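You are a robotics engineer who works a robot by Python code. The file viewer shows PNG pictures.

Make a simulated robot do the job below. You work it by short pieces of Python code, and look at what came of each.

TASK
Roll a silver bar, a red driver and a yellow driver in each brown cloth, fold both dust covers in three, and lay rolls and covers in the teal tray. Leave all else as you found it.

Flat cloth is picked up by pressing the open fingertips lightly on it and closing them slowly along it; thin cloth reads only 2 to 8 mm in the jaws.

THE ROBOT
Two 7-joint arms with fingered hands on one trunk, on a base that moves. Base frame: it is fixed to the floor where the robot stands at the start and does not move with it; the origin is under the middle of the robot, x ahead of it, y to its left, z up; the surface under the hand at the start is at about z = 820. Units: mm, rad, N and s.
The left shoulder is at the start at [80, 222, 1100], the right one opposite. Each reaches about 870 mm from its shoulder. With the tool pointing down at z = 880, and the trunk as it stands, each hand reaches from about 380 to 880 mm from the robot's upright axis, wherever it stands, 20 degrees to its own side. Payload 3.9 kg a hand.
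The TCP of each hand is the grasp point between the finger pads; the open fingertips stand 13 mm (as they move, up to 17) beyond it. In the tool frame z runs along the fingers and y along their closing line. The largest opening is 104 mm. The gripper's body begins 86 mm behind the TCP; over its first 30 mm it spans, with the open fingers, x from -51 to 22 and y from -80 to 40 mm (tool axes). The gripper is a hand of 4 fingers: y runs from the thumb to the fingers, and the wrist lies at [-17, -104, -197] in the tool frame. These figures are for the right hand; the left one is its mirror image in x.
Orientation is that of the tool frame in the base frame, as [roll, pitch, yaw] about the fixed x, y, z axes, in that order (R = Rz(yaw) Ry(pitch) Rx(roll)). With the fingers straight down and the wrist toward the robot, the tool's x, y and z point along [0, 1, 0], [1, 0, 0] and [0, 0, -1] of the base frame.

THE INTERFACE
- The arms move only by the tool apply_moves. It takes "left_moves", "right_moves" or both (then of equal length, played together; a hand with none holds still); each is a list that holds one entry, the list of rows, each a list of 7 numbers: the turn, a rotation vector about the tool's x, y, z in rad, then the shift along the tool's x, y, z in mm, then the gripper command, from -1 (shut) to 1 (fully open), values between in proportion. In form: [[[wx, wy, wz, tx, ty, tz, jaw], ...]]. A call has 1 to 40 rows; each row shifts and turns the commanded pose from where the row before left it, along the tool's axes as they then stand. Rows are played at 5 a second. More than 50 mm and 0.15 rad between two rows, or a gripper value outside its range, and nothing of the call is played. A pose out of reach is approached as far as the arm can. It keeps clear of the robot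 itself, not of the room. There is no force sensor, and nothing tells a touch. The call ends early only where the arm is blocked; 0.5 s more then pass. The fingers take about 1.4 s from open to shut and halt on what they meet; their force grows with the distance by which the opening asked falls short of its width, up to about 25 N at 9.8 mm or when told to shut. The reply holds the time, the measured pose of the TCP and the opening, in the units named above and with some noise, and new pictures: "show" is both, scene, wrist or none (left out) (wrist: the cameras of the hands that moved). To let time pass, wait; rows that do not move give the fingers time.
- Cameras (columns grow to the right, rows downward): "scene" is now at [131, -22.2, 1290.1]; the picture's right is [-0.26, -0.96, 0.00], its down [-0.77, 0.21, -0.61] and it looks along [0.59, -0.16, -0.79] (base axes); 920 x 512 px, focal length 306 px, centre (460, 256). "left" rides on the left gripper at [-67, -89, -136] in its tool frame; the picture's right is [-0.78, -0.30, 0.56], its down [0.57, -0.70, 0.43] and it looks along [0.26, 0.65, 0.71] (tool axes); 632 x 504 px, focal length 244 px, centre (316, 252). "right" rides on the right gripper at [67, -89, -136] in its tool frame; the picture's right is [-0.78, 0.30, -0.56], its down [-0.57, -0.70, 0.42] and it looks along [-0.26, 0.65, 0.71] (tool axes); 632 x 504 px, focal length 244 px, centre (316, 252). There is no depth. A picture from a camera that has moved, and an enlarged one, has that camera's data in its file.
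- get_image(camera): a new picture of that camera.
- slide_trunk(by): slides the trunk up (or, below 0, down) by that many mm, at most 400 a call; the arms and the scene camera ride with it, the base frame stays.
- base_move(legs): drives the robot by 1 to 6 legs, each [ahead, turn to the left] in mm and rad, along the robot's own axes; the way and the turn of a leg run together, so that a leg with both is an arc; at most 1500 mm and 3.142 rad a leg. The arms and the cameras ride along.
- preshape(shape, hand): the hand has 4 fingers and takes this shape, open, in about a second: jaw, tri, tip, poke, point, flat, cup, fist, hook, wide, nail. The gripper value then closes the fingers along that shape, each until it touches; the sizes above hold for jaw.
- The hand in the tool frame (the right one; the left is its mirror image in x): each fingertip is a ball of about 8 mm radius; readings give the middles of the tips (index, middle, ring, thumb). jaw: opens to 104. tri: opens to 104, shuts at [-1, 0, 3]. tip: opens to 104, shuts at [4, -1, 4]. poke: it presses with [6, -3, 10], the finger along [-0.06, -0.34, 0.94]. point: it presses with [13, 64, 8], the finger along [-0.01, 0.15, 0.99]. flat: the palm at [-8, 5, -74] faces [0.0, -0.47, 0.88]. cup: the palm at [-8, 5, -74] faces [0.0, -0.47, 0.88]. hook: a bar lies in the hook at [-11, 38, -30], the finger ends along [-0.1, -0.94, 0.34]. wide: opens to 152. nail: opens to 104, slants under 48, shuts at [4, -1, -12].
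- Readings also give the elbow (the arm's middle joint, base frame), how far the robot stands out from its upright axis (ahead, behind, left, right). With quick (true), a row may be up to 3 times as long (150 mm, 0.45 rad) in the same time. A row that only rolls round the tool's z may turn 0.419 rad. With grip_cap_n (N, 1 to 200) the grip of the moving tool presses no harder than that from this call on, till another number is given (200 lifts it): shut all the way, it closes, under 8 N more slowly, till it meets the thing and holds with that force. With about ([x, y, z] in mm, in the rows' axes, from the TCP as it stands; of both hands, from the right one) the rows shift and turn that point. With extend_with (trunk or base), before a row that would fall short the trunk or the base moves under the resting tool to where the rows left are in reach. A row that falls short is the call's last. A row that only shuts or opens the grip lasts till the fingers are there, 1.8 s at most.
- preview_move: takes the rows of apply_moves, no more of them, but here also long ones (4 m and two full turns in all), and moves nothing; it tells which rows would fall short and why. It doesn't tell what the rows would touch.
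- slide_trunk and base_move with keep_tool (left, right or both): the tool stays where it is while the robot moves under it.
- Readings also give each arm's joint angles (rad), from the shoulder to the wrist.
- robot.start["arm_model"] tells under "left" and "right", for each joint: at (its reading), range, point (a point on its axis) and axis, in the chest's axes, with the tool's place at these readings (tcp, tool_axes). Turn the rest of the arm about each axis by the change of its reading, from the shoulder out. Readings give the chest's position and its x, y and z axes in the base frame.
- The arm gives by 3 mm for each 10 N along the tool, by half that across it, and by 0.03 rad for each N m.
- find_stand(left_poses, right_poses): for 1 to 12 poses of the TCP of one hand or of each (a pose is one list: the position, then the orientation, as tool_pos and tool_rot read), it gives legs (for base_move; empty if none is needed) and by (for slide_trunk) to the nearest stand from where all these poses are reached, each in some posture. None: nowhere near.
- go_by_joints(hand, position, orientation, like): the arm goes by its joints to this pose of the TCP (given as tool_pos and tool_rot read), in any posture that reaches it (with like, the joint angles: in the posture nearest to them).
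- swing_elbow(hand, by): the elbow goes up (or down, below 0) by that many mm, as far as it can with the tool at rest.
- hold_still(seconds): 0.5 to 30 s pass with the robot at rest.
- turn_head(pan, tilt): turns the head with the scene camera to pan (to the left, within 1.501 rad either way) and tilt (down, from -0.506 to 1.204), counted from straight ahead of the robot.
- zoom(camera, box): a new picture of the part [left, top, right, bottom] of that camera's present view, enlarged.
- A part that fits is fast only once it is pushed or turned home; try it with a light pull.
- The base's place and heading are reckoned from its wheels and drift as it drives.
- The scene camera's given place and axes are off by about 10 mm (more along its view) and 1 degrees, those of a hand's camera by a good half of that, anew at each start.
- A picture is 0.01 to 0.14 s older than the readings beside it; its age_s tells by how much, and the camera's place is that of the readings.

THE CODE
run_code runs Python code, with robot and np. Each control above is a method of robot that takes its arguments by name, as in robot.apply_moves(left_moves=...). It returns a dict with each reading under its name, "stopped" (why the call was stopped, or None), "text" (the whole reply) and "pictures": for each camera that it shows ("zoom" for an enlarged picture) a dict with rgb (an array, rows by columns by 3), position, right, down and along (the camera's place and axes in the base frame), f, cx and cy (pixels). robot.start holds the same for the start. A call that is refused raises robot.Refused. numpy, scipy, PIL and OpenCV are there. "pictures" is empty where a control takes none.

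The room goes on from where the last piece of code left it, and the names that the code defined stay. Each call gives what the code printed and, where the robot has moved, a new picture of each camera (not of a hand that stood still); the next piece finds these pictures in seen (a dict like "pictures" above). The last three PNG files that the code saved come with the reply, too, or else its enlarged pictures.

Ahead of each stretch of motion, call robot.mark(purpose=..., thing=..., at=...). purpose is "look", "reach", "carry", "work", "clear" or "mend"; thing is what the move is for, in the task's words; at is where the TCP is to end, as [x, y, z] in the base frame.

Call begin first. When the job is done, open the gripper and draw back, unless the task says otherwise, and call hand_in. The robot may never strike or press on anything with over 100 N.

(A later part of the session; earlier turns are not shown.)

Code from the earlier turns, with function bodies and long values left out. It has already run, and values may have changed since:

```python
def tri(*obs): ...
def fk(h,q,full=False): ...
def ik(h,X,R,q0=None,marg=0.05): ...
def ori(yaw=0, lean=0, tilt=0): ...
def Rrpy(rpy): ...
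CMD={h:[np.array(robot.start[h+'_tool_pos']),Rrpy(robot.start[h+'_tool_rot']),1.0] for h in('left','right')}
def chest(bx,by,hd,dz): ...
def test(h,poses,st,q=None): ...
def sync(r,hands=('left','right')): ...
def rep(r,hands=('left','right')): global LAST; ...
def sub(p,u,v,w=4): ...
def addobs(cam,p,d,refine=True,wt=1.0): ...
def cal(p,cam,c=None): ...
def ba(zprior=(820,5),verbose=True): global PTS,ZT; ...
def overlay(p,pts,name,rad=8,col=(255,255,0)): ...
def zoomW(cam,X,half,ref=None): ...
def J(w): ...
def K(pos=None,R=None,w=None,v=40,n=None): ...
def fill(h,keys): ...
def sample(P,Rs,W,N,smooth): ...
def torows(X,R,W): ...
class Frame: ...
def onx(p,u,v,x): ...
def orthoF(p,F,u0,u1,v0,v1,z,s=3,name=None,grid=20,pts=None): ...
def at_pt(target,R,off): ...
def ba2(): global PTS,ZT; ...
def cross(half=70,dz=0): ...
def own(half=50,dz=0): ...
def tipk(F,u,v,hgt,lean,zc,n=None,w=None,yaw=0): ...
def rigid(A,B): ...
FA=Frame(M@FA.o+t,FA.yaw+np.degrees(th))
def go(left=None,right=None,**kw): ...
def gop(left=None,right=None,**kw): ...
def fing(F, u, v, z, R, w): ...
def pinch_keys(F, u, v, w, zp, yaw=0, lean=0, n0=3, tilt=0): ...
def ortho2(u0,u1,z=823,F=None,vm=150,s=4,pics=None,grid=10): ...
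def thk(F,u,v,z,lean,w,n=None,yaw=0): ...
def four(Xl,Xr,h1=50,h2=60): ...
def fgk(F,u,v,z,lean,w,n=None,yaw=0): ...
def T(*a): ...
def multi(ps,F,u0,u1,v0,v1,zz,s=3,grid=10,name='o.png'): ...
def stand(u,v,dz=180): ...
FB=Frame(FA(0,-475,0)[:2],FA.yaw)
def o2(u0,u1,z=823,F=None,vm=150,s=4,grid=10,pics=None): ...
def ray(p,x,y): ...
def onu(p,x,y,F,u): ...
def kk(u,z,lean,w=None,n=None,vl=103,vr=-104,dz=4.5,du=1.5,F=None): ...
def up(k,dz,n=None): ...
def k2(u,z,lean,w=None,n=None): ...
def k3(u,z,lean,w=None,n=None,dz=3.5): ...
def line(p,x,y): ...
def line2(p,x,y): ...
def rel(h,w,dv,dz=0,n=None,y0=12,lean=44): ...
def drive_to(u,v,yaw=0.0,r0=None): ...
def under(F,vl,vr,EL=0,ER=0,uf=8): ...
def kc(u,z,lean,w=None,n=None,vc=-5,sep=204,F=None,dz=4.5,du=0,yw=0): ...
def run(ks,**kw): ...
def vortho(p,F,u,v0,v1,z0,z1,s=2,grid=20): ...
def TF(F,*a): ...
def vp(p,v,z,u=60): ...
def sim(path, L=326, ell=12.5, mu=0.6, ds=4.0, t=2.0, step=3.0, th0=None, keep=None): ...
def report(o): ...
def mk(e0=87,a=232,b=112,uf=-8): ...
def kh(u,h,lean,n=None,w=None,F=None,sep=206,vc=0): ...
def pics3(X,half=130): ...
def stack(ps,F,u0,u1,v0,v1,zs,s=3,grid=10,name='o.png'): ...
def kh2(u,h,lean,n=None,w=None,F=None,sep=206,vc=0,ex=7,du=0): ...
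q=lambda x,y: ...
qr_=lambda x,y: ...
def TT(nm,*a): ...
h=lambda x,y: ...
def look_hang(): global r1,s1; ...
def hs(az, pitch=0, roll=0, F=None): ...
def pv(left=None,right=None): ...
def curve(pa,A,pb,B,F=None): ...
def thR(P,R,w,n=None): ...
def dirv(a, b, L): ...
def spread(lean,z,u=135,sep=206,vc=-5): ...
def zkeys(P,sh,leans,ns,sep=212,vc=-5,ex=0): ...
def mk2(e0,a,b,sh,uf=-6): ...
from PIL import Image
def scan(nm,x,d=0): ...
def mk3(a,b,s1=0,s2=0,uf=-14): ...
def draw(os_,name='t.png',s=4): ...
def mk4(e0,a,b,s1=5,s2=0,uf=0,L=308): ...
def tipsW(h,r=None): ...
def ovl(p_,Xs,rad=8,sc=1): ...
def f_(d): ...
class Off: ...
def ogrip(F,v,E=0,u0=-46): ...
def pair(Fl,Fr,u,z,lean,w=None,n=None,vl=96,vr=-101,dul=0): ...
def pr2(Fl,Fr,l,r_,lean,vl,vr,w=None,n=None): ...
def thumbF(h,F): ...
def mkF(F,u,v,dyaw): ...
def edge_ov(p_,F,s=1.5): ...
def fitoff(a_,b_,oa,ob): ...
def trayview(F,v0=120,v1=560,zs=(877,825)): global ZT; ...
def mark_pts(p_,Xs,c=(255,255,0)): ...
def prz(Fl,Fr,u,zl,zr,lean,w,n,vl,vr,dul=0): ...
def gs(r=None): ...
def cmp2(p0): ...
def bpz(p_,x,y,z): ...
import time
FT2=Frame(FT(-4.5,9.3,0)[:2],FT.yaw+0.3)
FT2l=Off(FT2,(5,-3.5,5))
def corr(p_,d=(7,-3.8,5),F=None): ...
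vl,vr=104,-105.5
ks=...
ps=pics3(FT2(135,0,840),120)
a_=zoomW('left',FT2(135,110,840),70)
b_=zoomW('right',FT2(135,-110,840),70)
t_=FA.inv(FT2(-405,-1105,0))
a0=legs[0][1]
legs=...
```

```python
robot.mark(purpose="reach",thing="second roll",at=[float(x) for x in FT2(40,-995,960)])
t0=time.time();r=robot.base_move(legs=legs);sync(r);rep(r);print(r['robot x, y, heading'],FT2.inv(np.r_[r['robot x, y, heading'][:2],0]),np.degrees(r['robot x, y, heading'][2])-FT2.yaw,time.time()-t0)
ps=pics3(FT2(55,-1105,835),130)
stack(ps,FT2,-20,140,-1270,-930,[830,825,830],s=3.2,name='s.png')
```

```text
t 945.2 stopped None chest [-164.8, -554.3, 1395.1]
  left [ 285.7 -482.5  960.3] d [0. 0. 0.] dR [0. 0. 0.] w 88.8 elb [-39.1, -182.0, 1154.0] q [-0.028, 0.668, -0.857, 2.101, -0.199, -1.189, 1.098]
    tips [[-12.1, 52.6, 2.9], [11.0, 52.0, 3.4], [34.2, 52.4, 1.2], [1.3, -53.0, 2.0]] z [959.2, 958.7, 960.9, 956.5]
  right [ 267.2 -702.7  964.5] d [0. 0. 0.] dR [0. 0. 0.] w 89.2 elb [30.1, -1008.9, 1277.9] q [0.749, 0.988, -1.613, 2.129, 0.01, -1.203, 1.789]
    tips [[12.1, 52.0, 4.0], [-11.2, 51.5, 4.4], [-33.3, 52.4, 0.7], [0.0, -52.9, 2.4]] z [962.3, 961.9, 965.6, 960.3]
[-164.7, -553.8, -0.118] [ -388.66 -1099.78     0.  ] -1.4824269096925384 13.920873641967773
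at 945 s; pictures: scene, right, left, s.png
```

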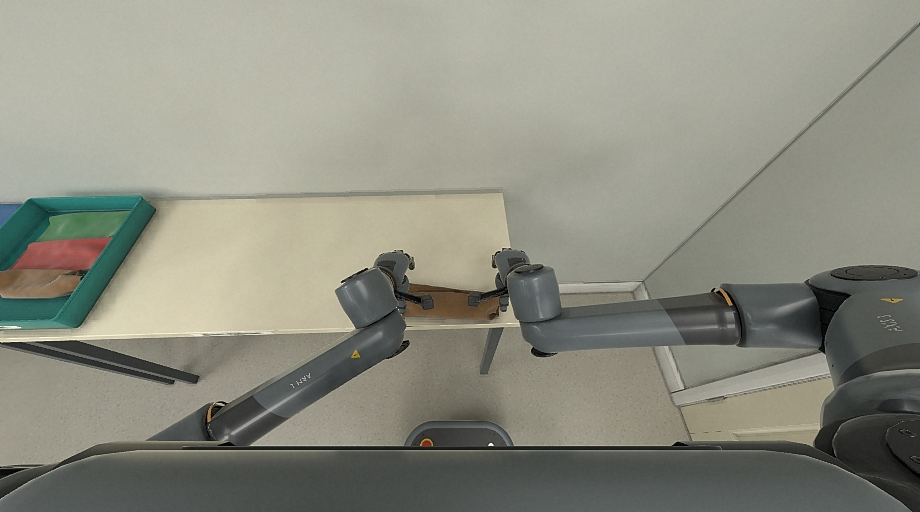

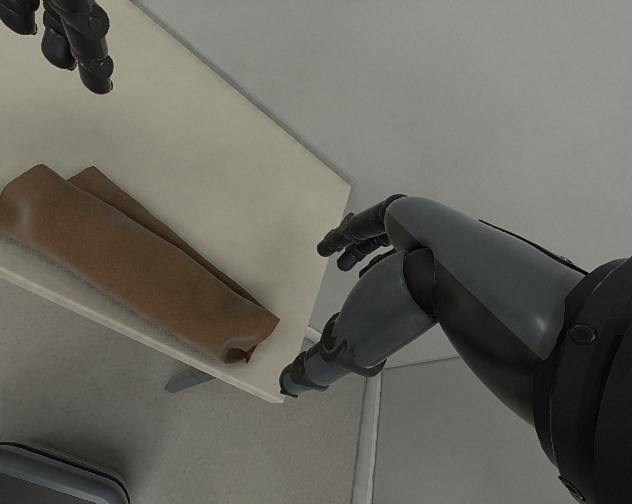

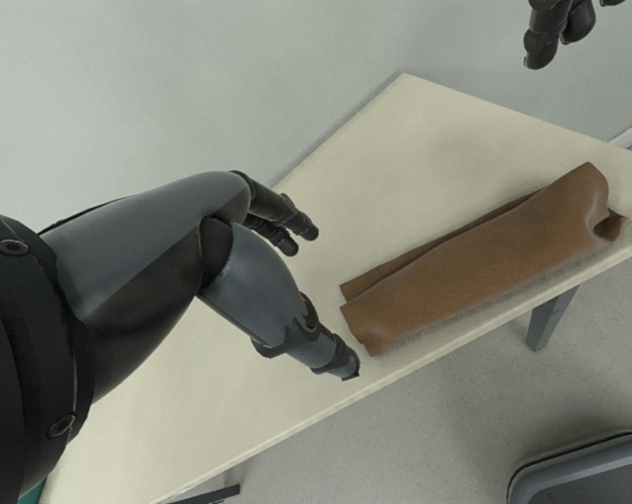

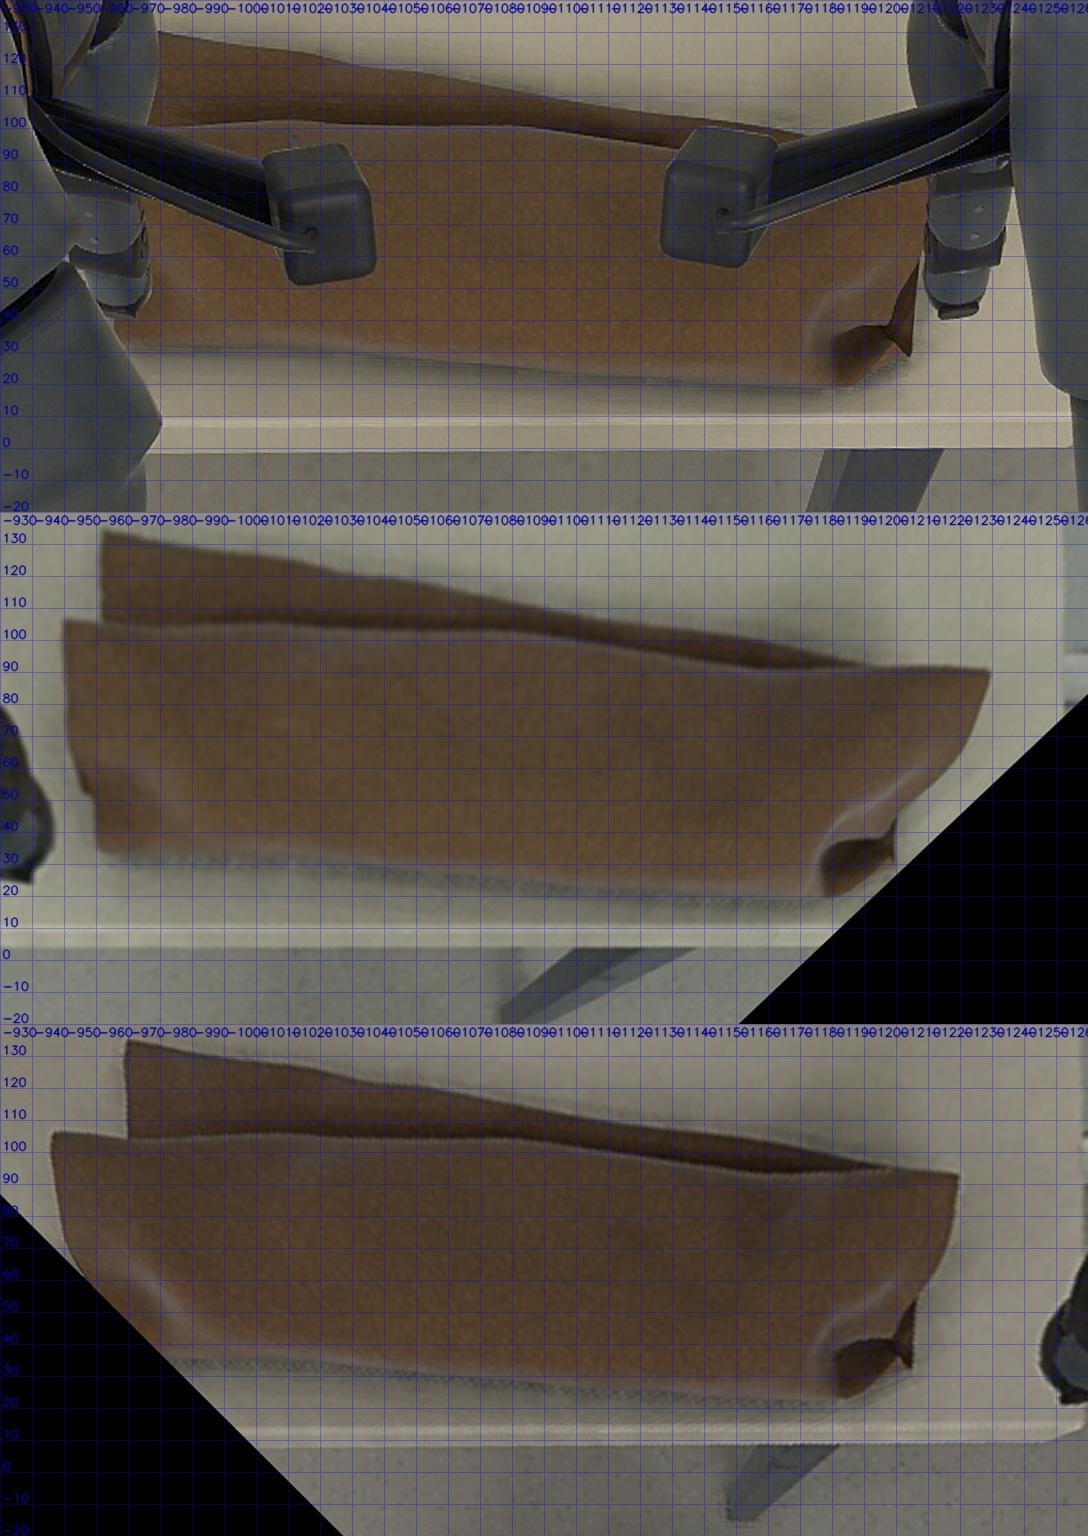

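```python
FQ=Frame(FT2(62.5,-1088.5,0)[:2],FT2.yaw-3.0);FQl=Off(FQ,(5,-3.5,5))
vl,vr=103.5,-104
def p2k(Fl,Fr,l,r_,lean,n,vl,vr): return K(Fl(l[0],vl,l[1]),Fl.R(0,lean),l[2],n=n),K(Fr(r_[0],vr,r_[1]),Fr.R(0,lean),r_[2],n=n)
ks=[p2k(FQl,FQ,(14,920,102),(0,919,86),0,3,vl,vr),p2k(FQl,FQ,(16,885,104),(2,884,86),1,3,vl,vr)]
robot.mark(purpose="reach",thing="second roll",at=[float(x) for x in FQl(1,vl,836)])
r=run(ks)
ps=pics3(FQ(0,0,835),130)
a_=zoomW('left',FQ(12,108,845),85);b_=zoomW('right',FQ(0,-106,850),75)
Image.fromarray(np.hstack([mark_pts(a_,[t-[0,0,49] for t in tipsW('left')]),mark_pts(b_,[t-[0,0,50] for t in tipsW('right')])])).save('h.png')
stack([corr(ps[1],(5,-3.5,5),FQ),ps[2]],FQ,-70,90,-160,160,[824,824],s=3.5,name='s.png')
print([FQl.inv(t).round(1) for t in tipsW('left')],[FQ.inv(t).round(1) for t in tipsW('right')])
```

```text
t 947.6 stopped None chest [-164.8, -554.7, 1395.4]
  left [ 312.  -480.4  879.2] d [ 0.12 -0.63 -0.8 ] dR [-0.  -0.2 -0.1] w 102.1 elb [-21.0, -203.0, 1144.0] q [0.038, 0.597, -0.876, 1.796, -0.154, -0.986, 1.077]
    tips [[-12.4, 55.3, 3.4], [11.3, 59.9, 4.0], [35.0, 59.6, 0.6], [0.0, -60.1, 1.3]] z [875.0, 874.4, 877.8, 878.7]
  right [ 272.7 -686.8  884. ] d [0.11 0.48 0.  ] dR [-0.1 -0.2 -0.1] w 84.0 elb [39.0, -972.1, 1234.0] q [0.688, 0.798, -1.641, 1.847, -0.01, -1.124, 1.836]
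    tips [[10.5, 50.5, 3.1], [-10.8, 51.3, 3.6], [-34.0, 50.9, 0.4], [0.1, -50.5, 2.5]] z [880.2, 879.7, 883.0, 882.2]
[array([ 71.4,  90.4, 880. ]), array([ 76.1, 114.1, 879.4]), array([ 75.9, 137.8, 882.8]), array([-43.9, 103. , 883.7])] [array([ 52.5, -93.1, 880.2]), array([  53.3, -114.4,  879.7]), array([  52.9, -137.6,  883. ]), array([ -48.5, -103.3,  882.2])]
at 948 s; pictures: scene, right, left, h.png, s.png
```

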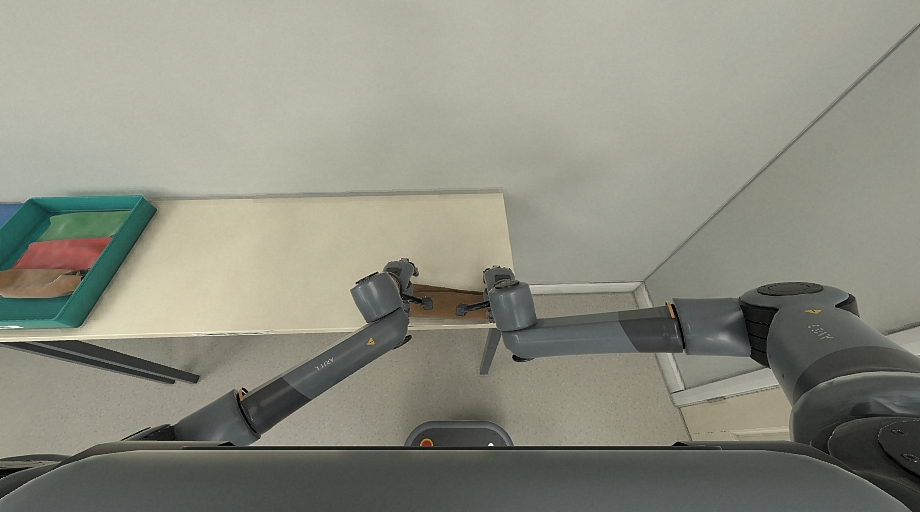

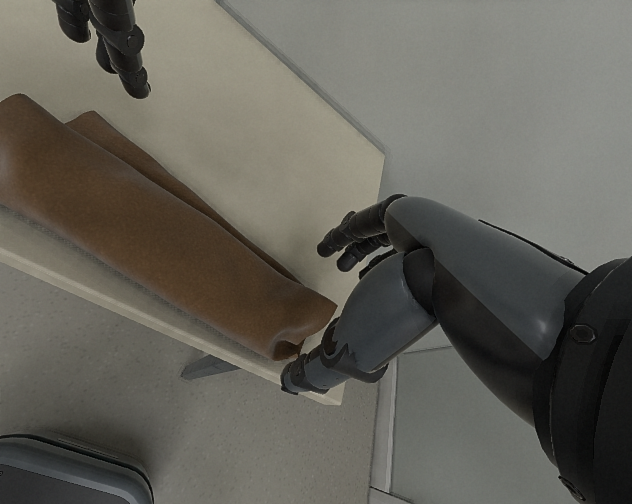

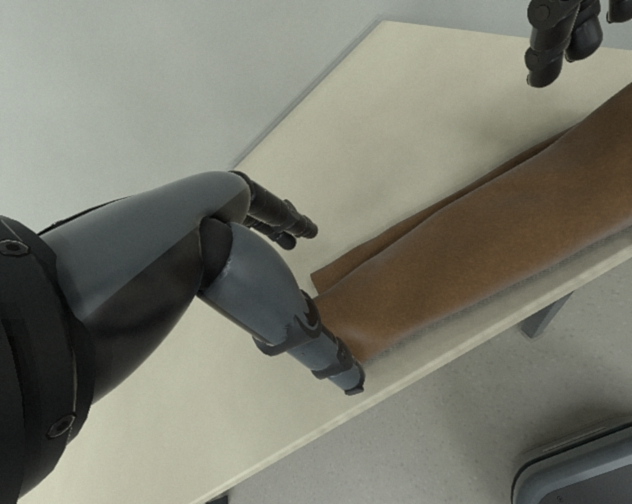

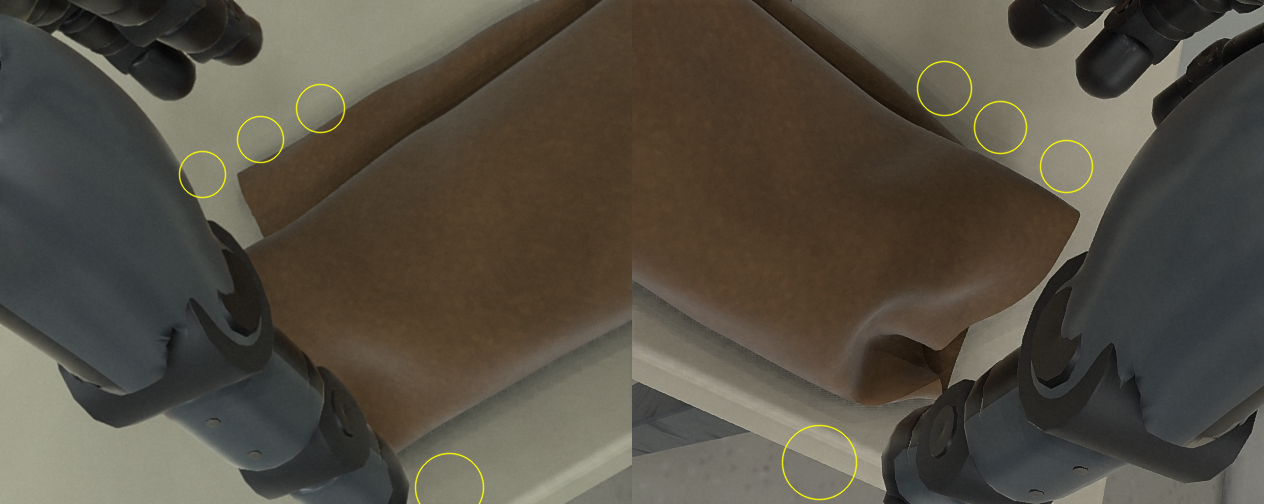

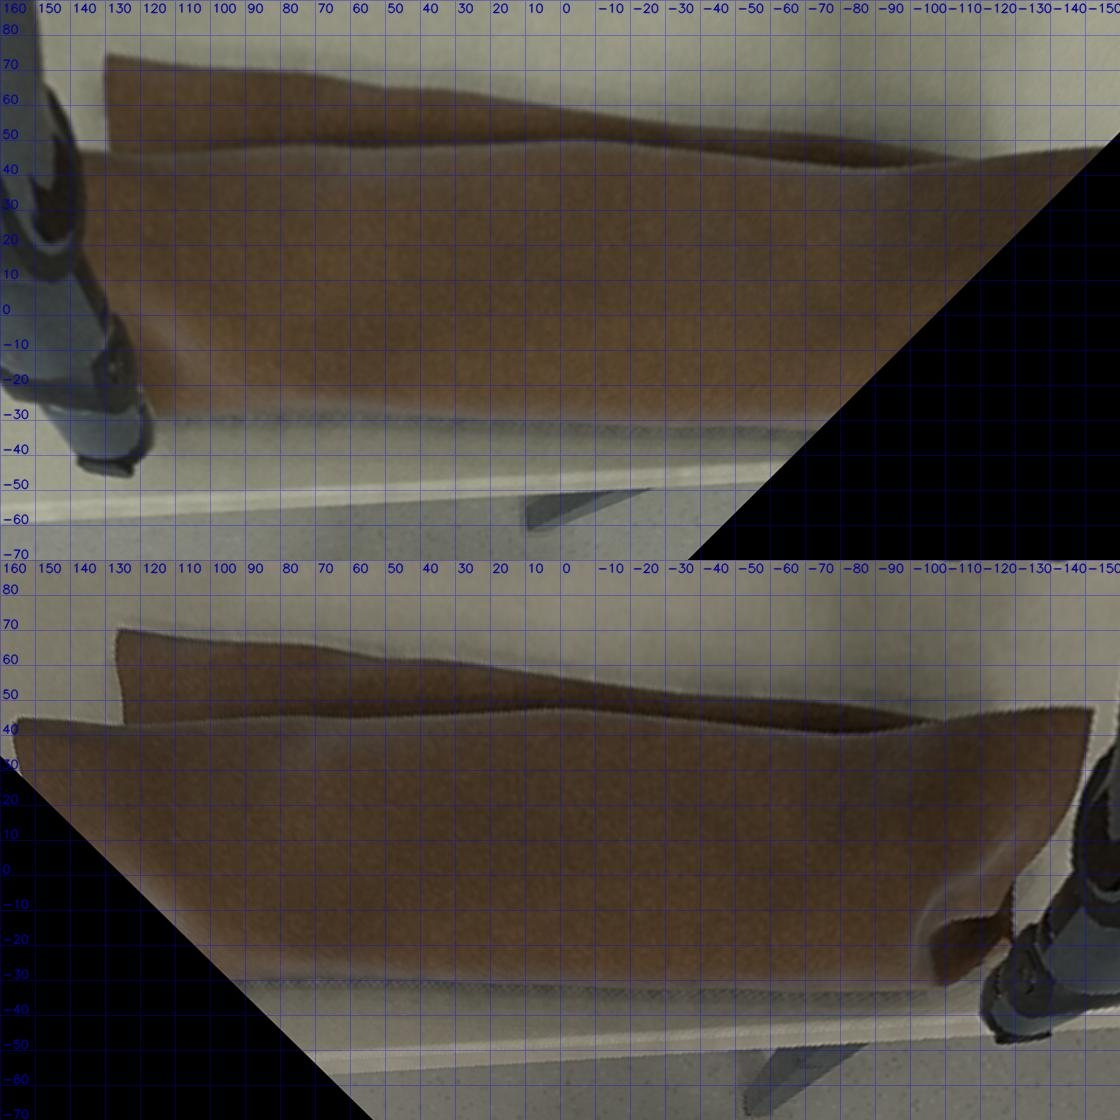

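```python
vl,vr=103.5,-103
ks=[p2k(FQl,FQ,(19,850,104),(3,849,86),1,3,vl,vr),p2k(FQl,FQ,(19,835,104),(3,834,86),1,2,vl,vr),p2k(FQl,FQ,(3,835.5,62),(1,834,60),1,4,vl,vr),p2k(FQl,FQ,(1,836,32),(1,834.5,32),1,4,vl,vr),p2k(FQl,FQ,(1,836.5,0),(1,835,0),1,4,vl,vr)]
r=run(ks,grip_cap_n=25)
four(CMD['left'][0],CMD['right'][0],65,70)
Image.fromarray(zoomW('scene',FQ(10,0,840),90)['rgb']).save('s.png')
```

```text
t 953.7 stopped None chest [-165.0, -554.5, 1395.8]
  left [ 297.7 -477.7  830.9] d [ 0.67 -0.09 -0.6 ] dR [-0.  -0.2 -0.1] w 12.4 elb [-31.8, -213.1, 1138.1] q [0.01, 0.553, -0.908, 1.649, -0.25, -0.866, 1.148]
    tips [[-8.0, 14.3, 2.8], [11.0, 14.3, 3.2], [29.4, 11.2, 0.0], [-0.6, -2.6, -0.3]] z [827.9, 827.5, 830.7, 831.2]
  right [ 272.2 -685.9  835.9] d [0.46 0.24 0.9 ] dR [-0.2 -0.3 -0.1] w 15.2 elb [36.9, -953.1, 1214.0] q [0.651, 0.71, -1.676, 1.667, -0.073, -1.037, 1.894]
    tips [[8.1, 15.7, 2.9], [-11.4, 14.1, 3.1], [-29.8, 11.3, 1.1], [1.2, -3.3, -1.6]] z [832.8, 832.6, 834.7, 837.5]
at 955 s; pictures: scene, right, left, x.png, s.png
```

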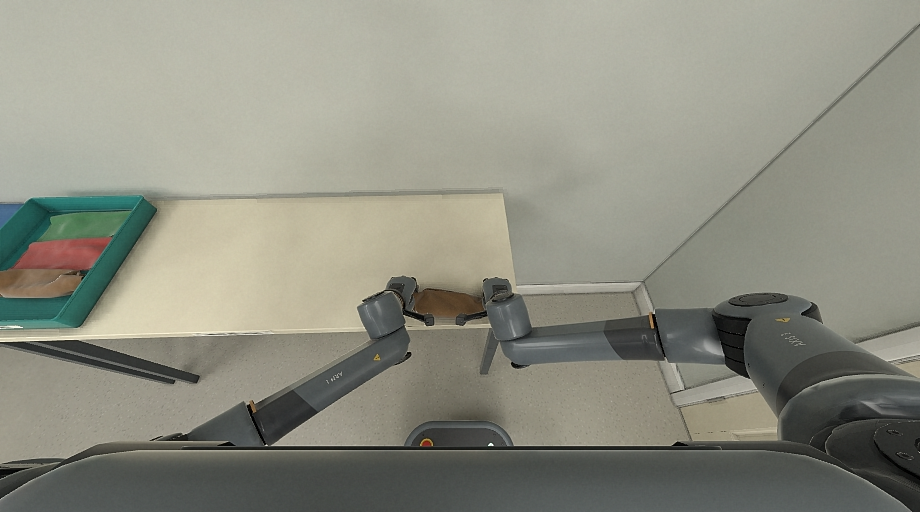

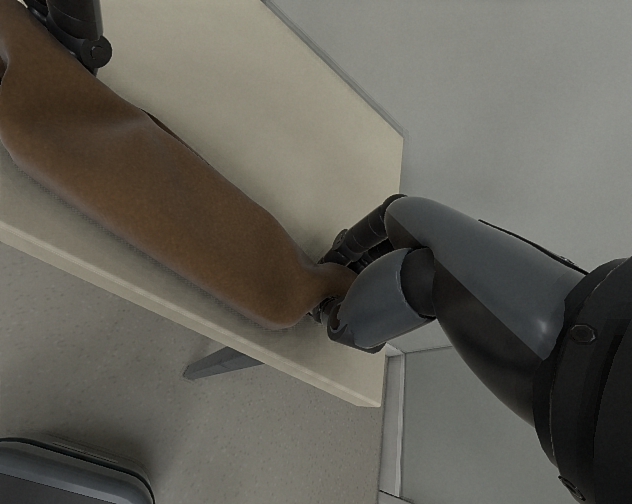

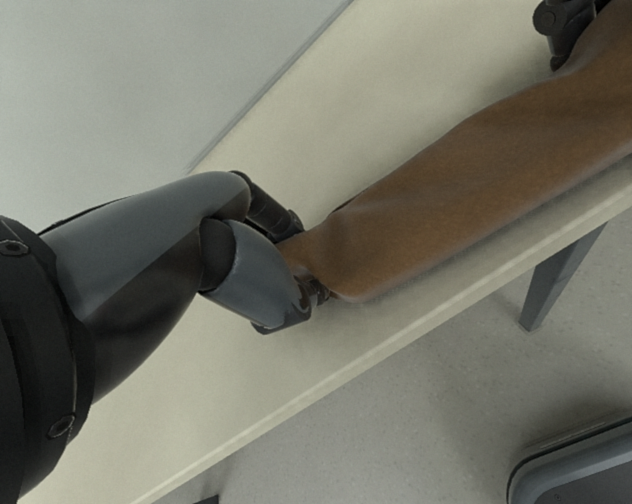

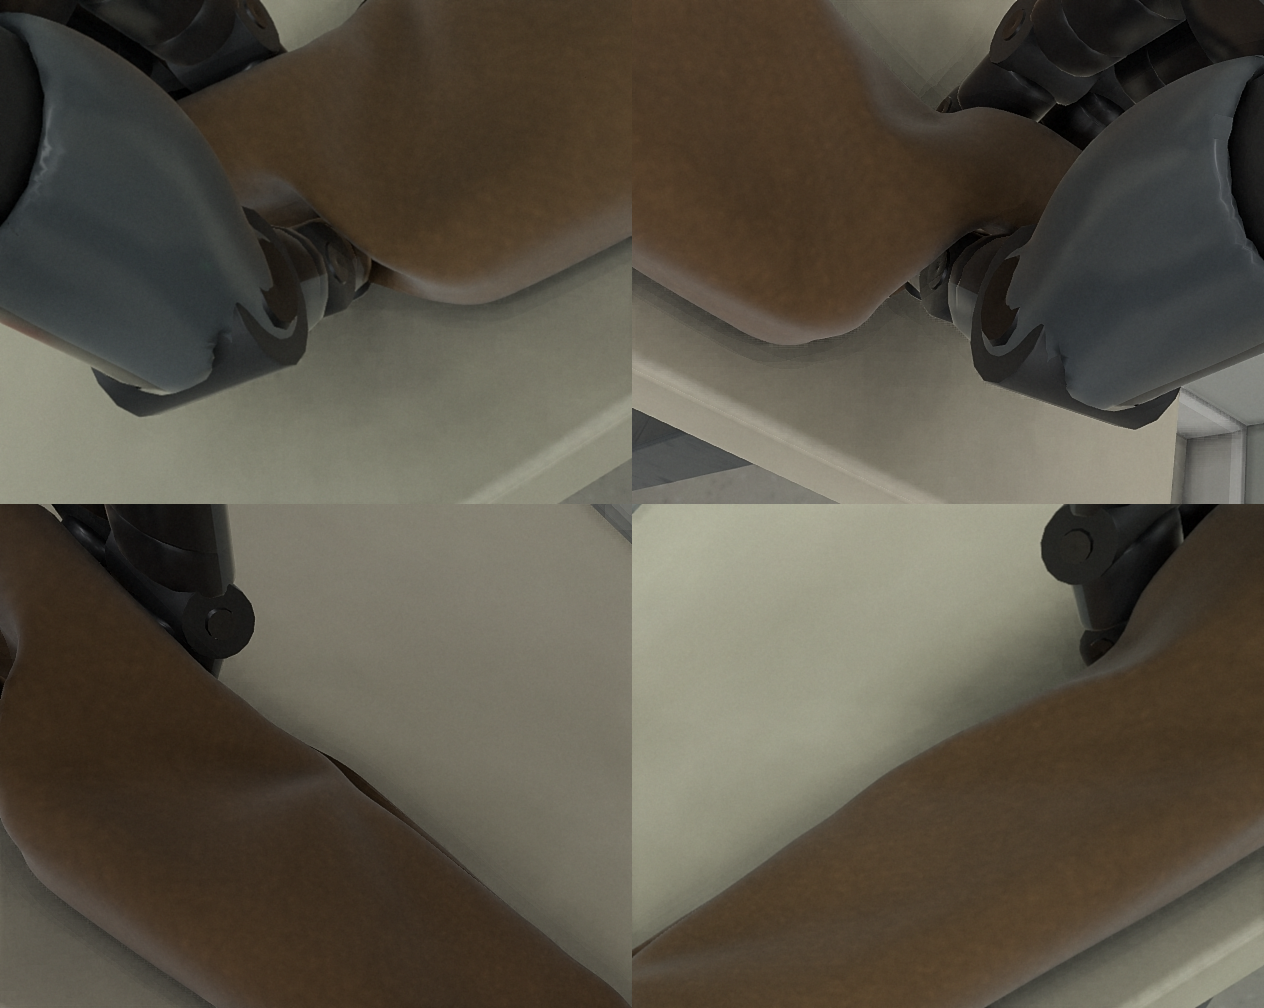

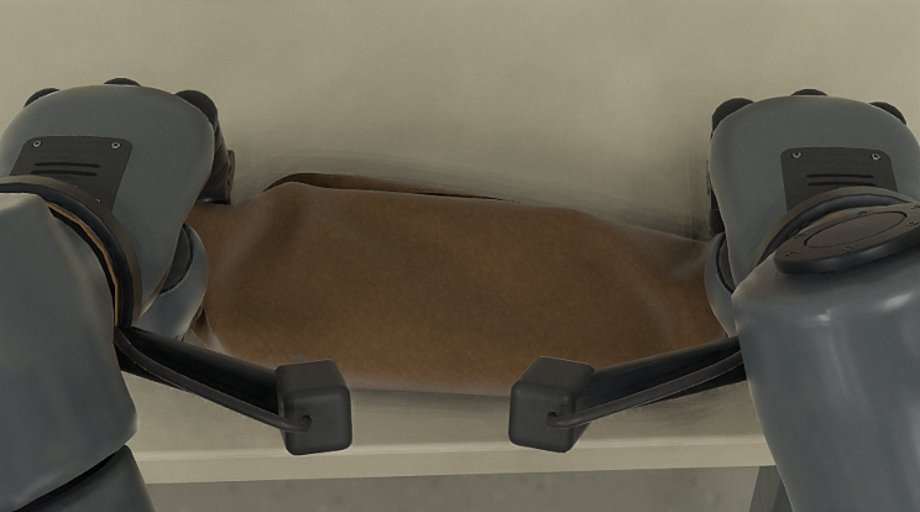

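```python
robot.mark(purpose="carry",thing="second roll",at=[float(x) for x in FQl(45,vl,985)])
ks=[prz(FQl,FQ,2,850,849,1,None,3,vl-.5,vr+.5,0),prz(FQl,FQ,18,895,894,0,None,4,vl-1,vr+1,0)]
r=run(ks)
p0=[zoomW(h,CMD[h][0]+CMD[h][1]@np.array([s_*25,0,10]),80) for h,s_ in(('left',-1),('right',1))]
four(CMD['left'][0]+[0,-30,-10],CMD['right'][0]+[0,30,-10],90,90)
Image.fromarray(zoomW('scene',FQ(18,0,880),90)['rgb']).save('s.png')
```

```text
t 956.9 stopped None chest [-164.8, -554.7, 1395.0]
  left [ 314.5 -481.2  889.8] d [ 0.79 -0.15 -0.2 ] dR [ 0.2  0.2 -0.1] w 11.5 elb [-18.9, -200.0, 1145.9] q [0.045, 0.609, -0.876, 1.827, -0.147, -1.009, 1.079]
    tips [[-8.0, 14.3, 2.8], [11.0, 12.2, 3.2], [30.1, 8.5, -0.6], [-0.6, -2.6, -0.3]] z [886.9, 886.6, 890.4, 890.1]
  right [ 288.2 -687.1  894.1] d [-0.51  0.5   0.1 ] dR [-0.1 -0.1 -0.1] w 8.3 elb [46.0, -970.9, 1238.9] q [0.721, 0.799, -1.634, 1.843, 0.012, -1.122, 1.829]
    tips [[8.5, 14.2, 4.1], [-10.1, 13.6, 3.9], [-30.3, 6.8, 1.1], [1.6, -3.3, 0.4]] z [890.0, 890.2, 893.1, 893.7]
at 964 s; pictures: scene, right, left, x.png, s.png
```

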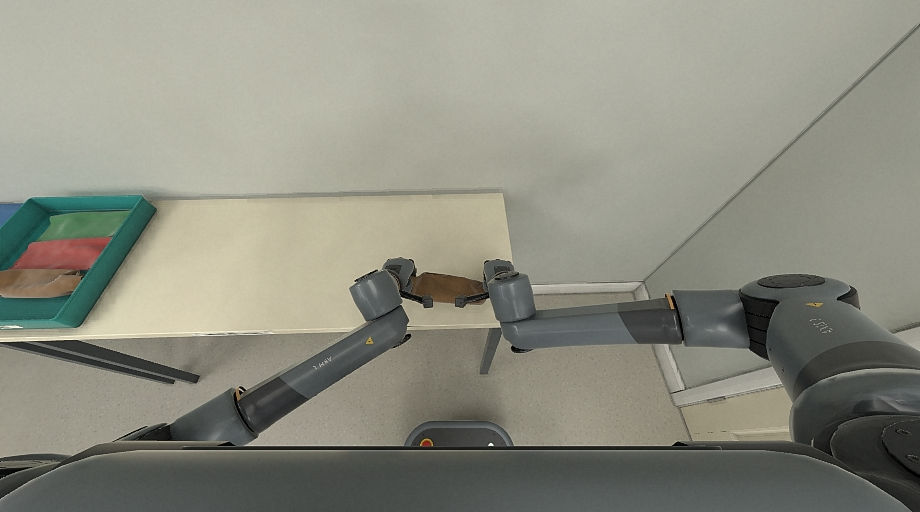

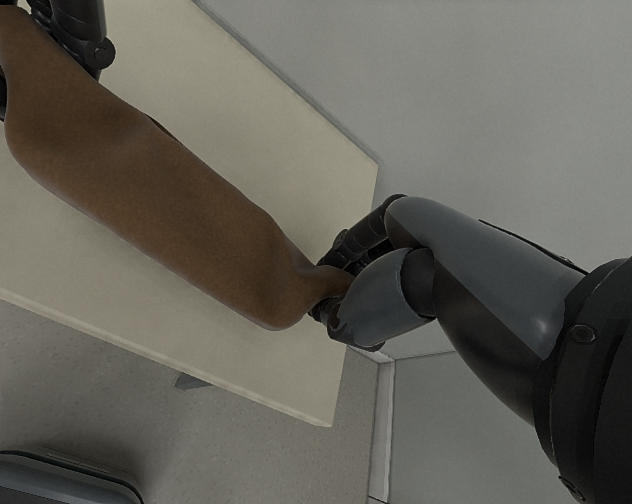

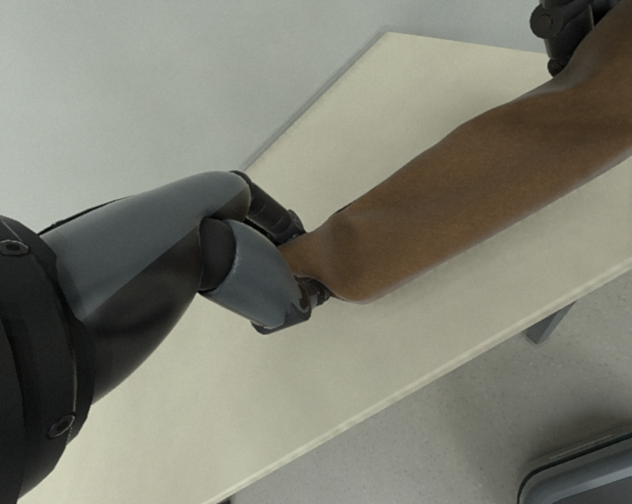

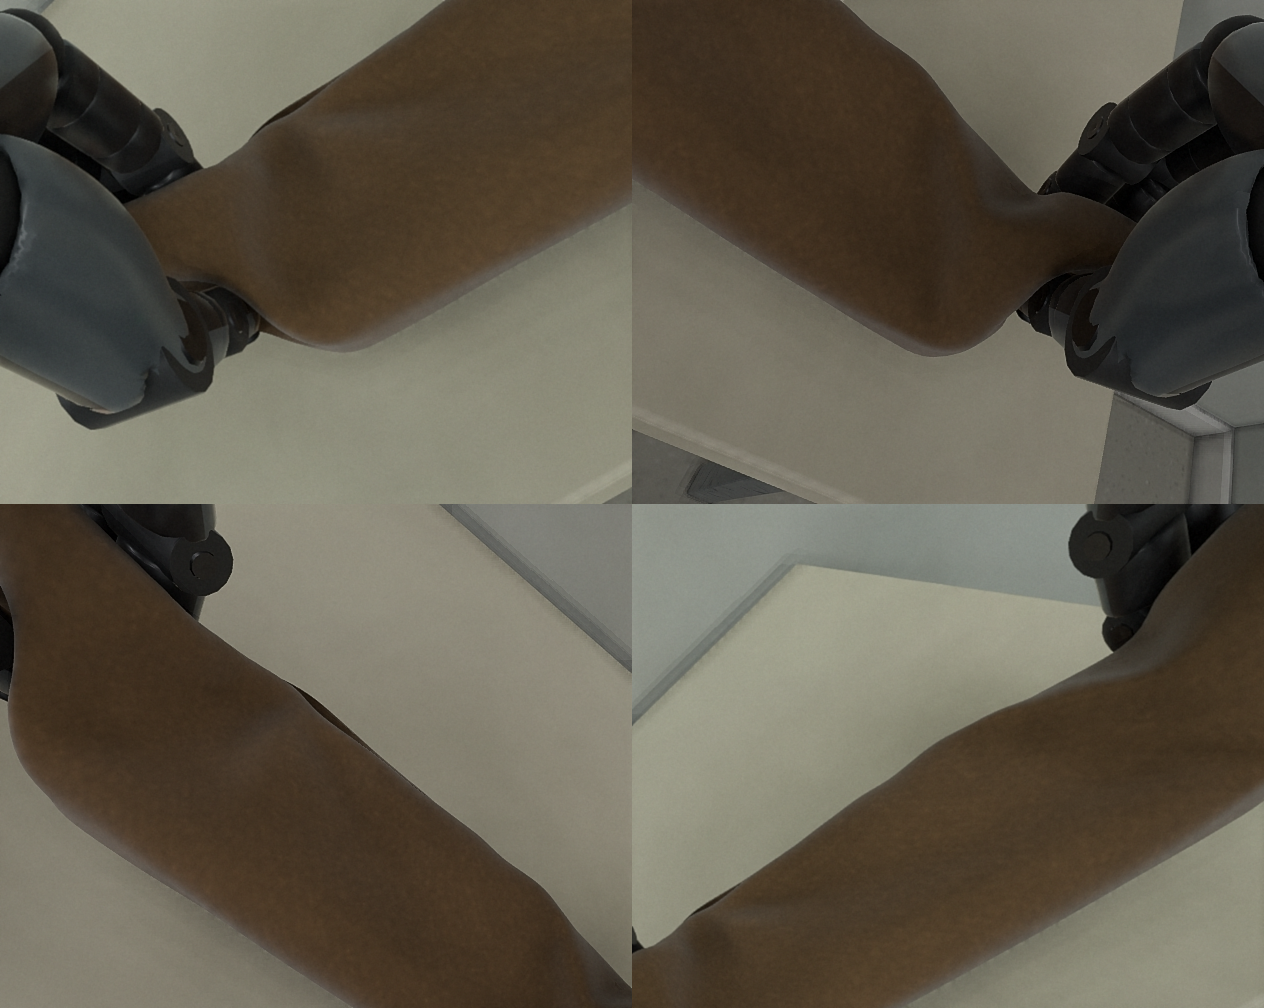

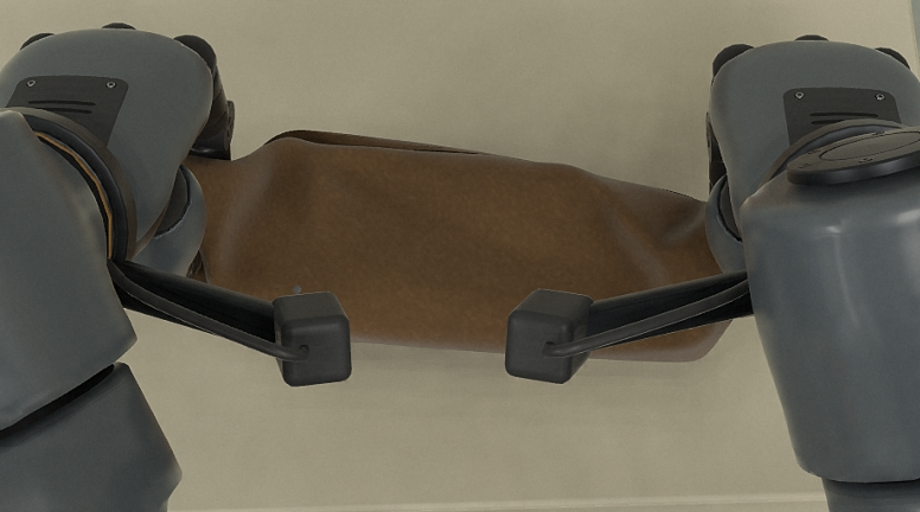

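```python
FQ2=Frame(FT2(92,-1100,0)[:2],FT2.yaw-1.5);FQ2l=Off(FQ2,(5,-3.5,5))
ks=[prz(FQ2l,FQ2,0,975,974,0,None,6,vl-1,vr+1,0)]
robot.mark(purpose="carry",thing="second roll",at=[float(x) for x in FT2(80,104,970)])
r=run(ks,quiet=True)
def bm(legs):
    t0=time.time();r=robot.base_move(legs=legs);sync(r);rep(r);b=r['robot x, y, heading'];print('base',FT2.inv(np.r_[b[:2],0]).round(),round(np.degrees(b[2])-FT2.yaw,1),'wall',round(time.time()-t0));return r
r=bm([[0,0.62]])
p1=[zoomW(h,CMD[h][0]+CMD[h][1]@np.array([s_*25,0,10]),80) for h,s_ in(('left',-1),('right',1))]
Image.fromarray(np.vstack([np.hstack([p['rgb'] for p in p0]),np.hstack([p['rgb'] for p in p1])])).save('x.png')
```

```text
t 980.5 stopped None chest [-164.9, -553.8, 1394.6]
  left [ 191.6 -216.4  969.2] d [0. 0. 0.] dR [0. 0. 0.] w 11.5 elb [-245.3, -169.7, 1151.0] q [0.096, 0.63, -0.829, 2.033, -0.065, -1.234, 1.038]
    tips [[-8.0, 14.3, 2.8], [11.0, 12.2, 3.2], [30.1, 8.5, -0.6], [-0.1, -3.0, -0.4]] z [966.5, 966.0, 969.8, 969.6]
  right [ 297.7 -395.4  973.6] d [0. 0. 0.] dR [0. 0. 0.] w 8.1 elb [270.9, -786.9, 1283.0] q [0.817, 0.951, -1.564, 2.066, 0.159, -1.18, 1.719]
    tips [[8.5, 14.2, 4.1], [-10.1, 13.6, 3.9], [-30.3, 6.8, 1.1], [1.6, -3.3, 0.4]] z [969.5, 969.8, 972.6, 973.2]
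base [ -385. -1100.     0.] 34.5 wall 115
at 981 s; pictures: scene, right, left, x.png
```

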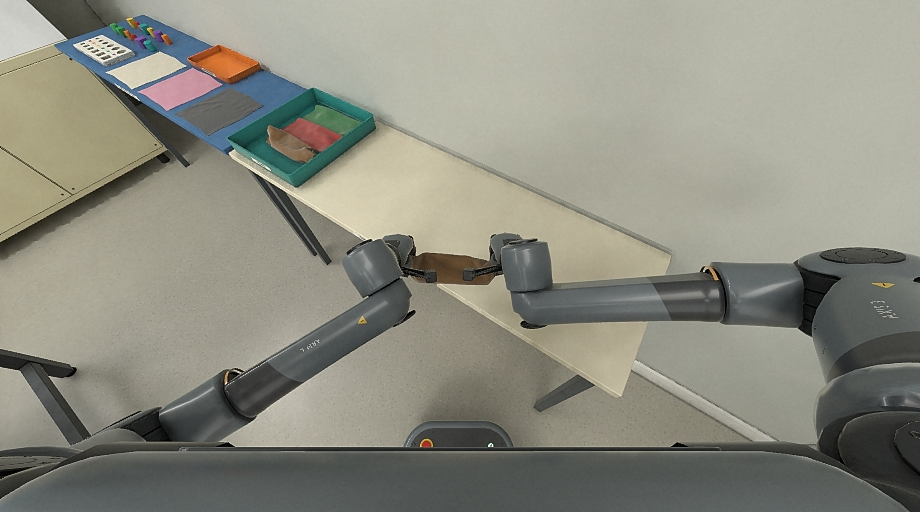

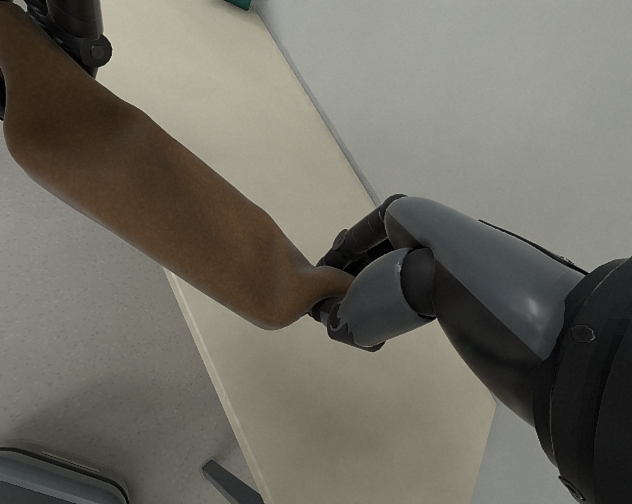

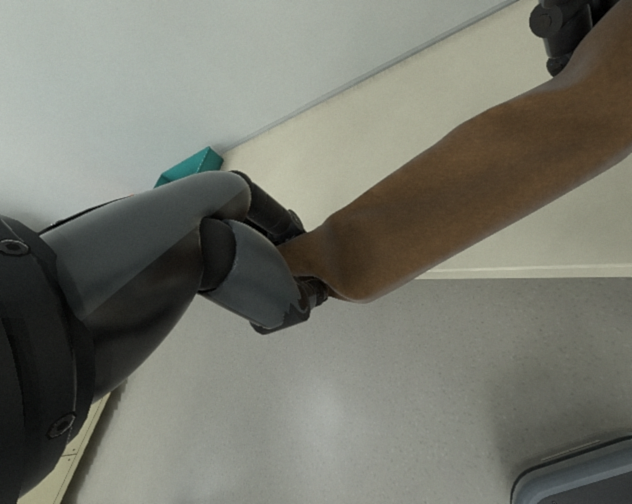

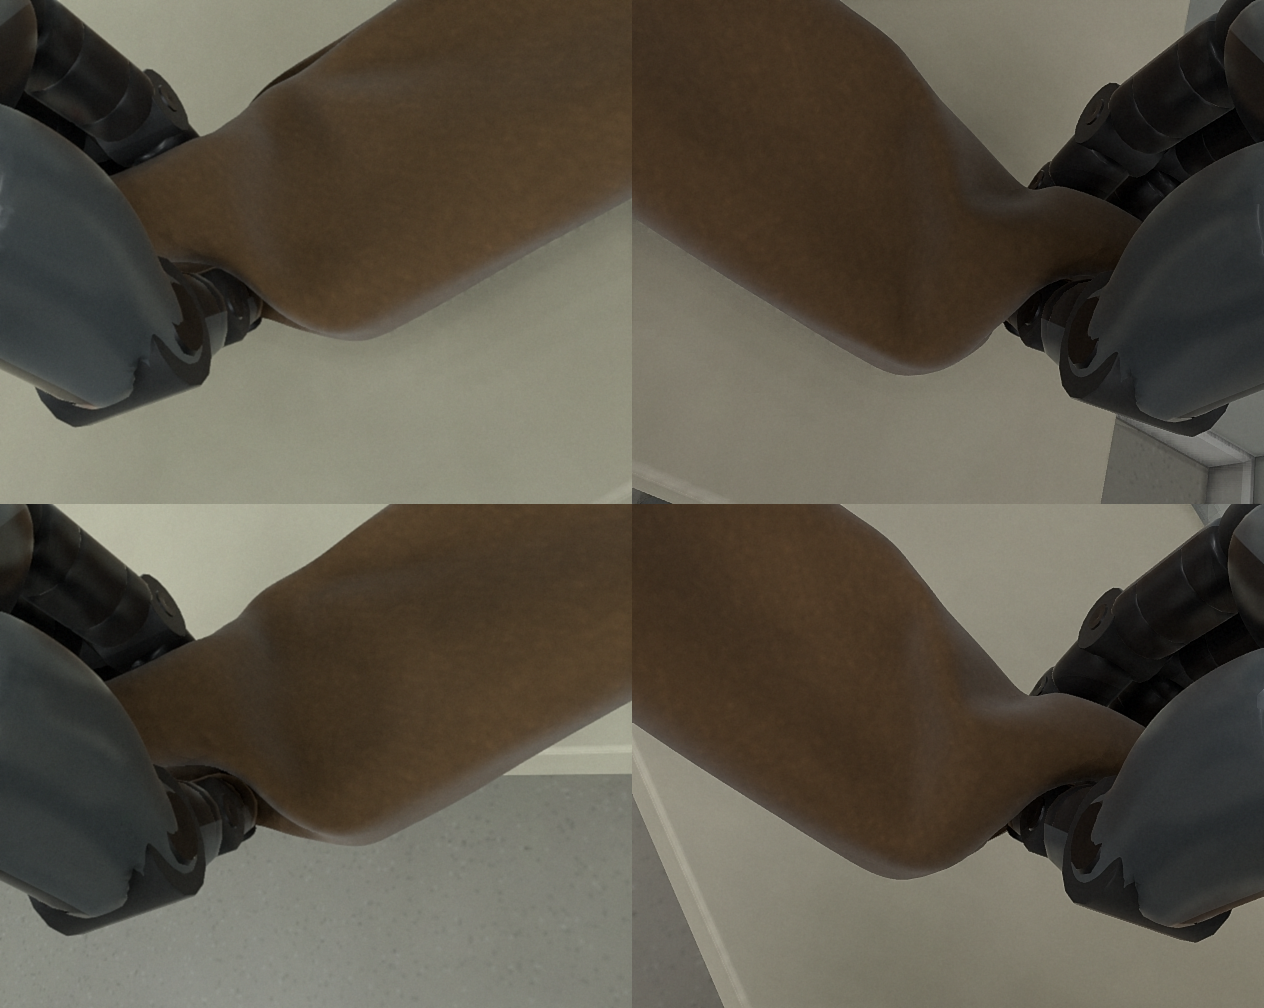

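```python
zA=robot.zoom(camera='scene',box=[250,100,380,172])['pictures']['zoom'];Image.fromarray(zA['rgb']).save('s.png')
r=bm([[130,1.05]])
```

```text
t 1005.7 stopped None chest [-102.2, -447.6, 1394.6]
  left [-225.8   27.4  969.5] d [0. 0. 0.] dR [0. 0. 0.] w 9.2 elb [-478.0, -332.1, 1151.0] q [0.096, 0.63, -0.829, 2.033, -0.065, -1.234, 1.038]
    tips [[-7.7, 13.8, 4.3], [11.3, 14.0, 3.8], [30.6, 7.6, -0.8], [1.4, -3.1, -0.6]] z [965.2, 965.8, 970.3, 970.1]
  right [-18.   34.  973.7] d [0. 0. 0.] dR [0. 0. 0.] w 7.6 elb [311.9, -178.1, 1283.1] q [0.817, 0.951, -1.564, 2.066, 0.159, -1.18, 1.719]
    tips [[8.5, 14.2, 4.1], [-10.7, 12.5, 4.9], [-30.1, 5.6, 0.3], [1.6, -3.3, 0.4]] z [969.6, 968.9, 973.5, 973.3]
base [-336. -989.    0.] 95.6 wall 210
at 1006 s; pictures: scene, right, left, s.png
```

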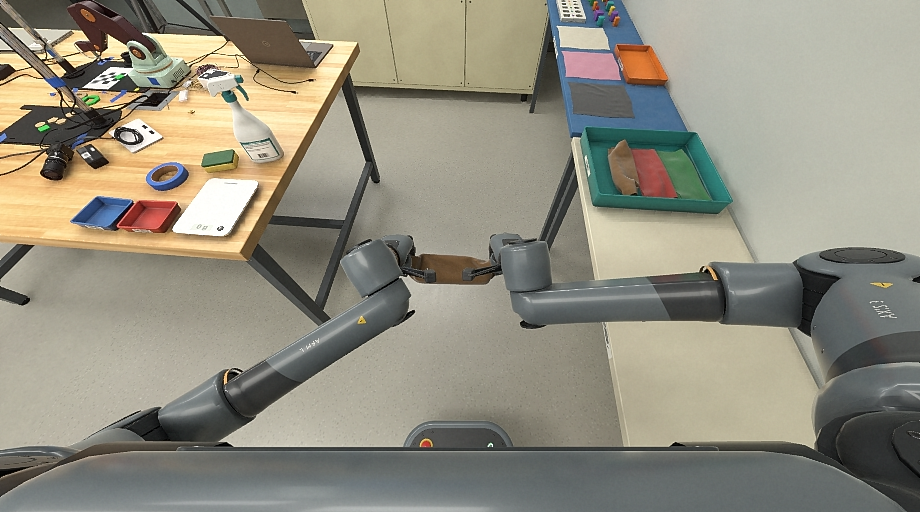

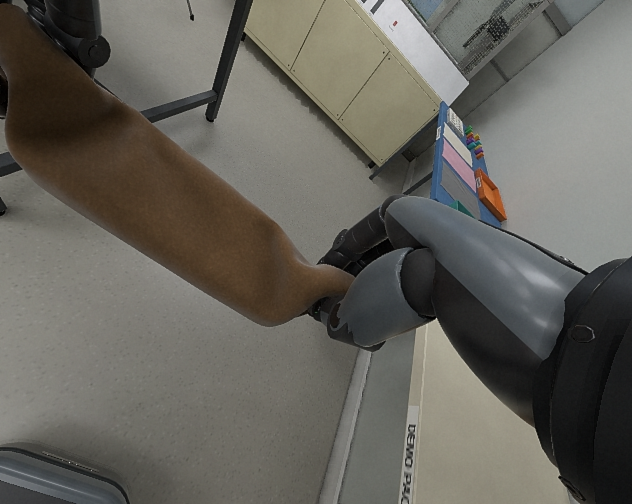

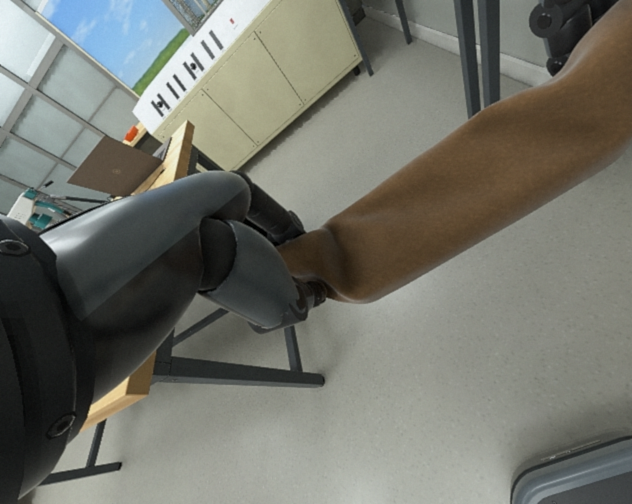

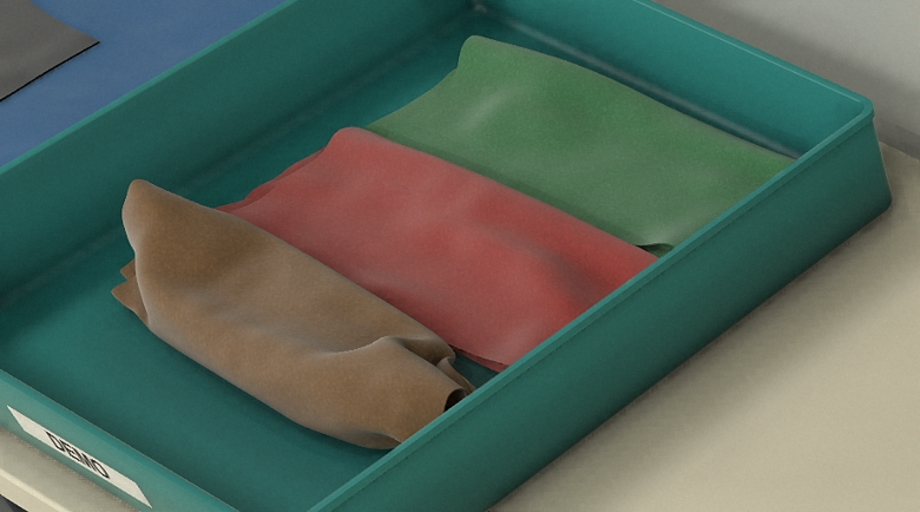

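```python
sc=cal(robot.get_image(camera='scene')['pictures']['scene'],'scene')
c1,c2=FT2.inv(bpz(sc,583,127,877)),FT2.inv(bpz(sc,598,196,877));print(c1,c2,(c1[1]+c2[1])/2)
r=bm([[450,0]])
```

```text
[  1.81 190.71 877.  ] [   9.44 -155.3   877.  ] 17.702060541290862
t 1008.9 stopped None chest [-108.3, -9.2, 1394.5]
  left [-236.4  463.9  968.5] d [0. 0. 0.] dR [0. 0. 0.] w 9.2 elb [-485.1, 101.0, 1151.0] q [0.096, 0.63, -0.829, 2.033, -0.065, -1.234, 1.038]
    tips [[-7.7, 13.8, 4.3], [11.3, 14.0, 3.8], [30.6, 7.6, -0.8], [1.4, -3.1, -0.6]] z [964.2, 964.7, 969.3, 969.1]
  right [-28.6 472.7 973.1] d [0. 0. 0.] dR [0. 0. 0.] w 7.6 elb [302.8, 262.2, 1283.0] q [0.817, 0.951, -1.564, 2.066, 0.157, -1.18, 1.719]
    tips [[8.5, 14.2, 4.1], [-10.7, 12.5, 4.9], [-30.1, 5.6, 0.3], [1.6, -3.3, 0.4]] z [969.0, 968.3, 972.9, 972.7]
base [-382. -555.    0.] 96.4 wall 30
at 1009 s; pictures: scene, right, left
```

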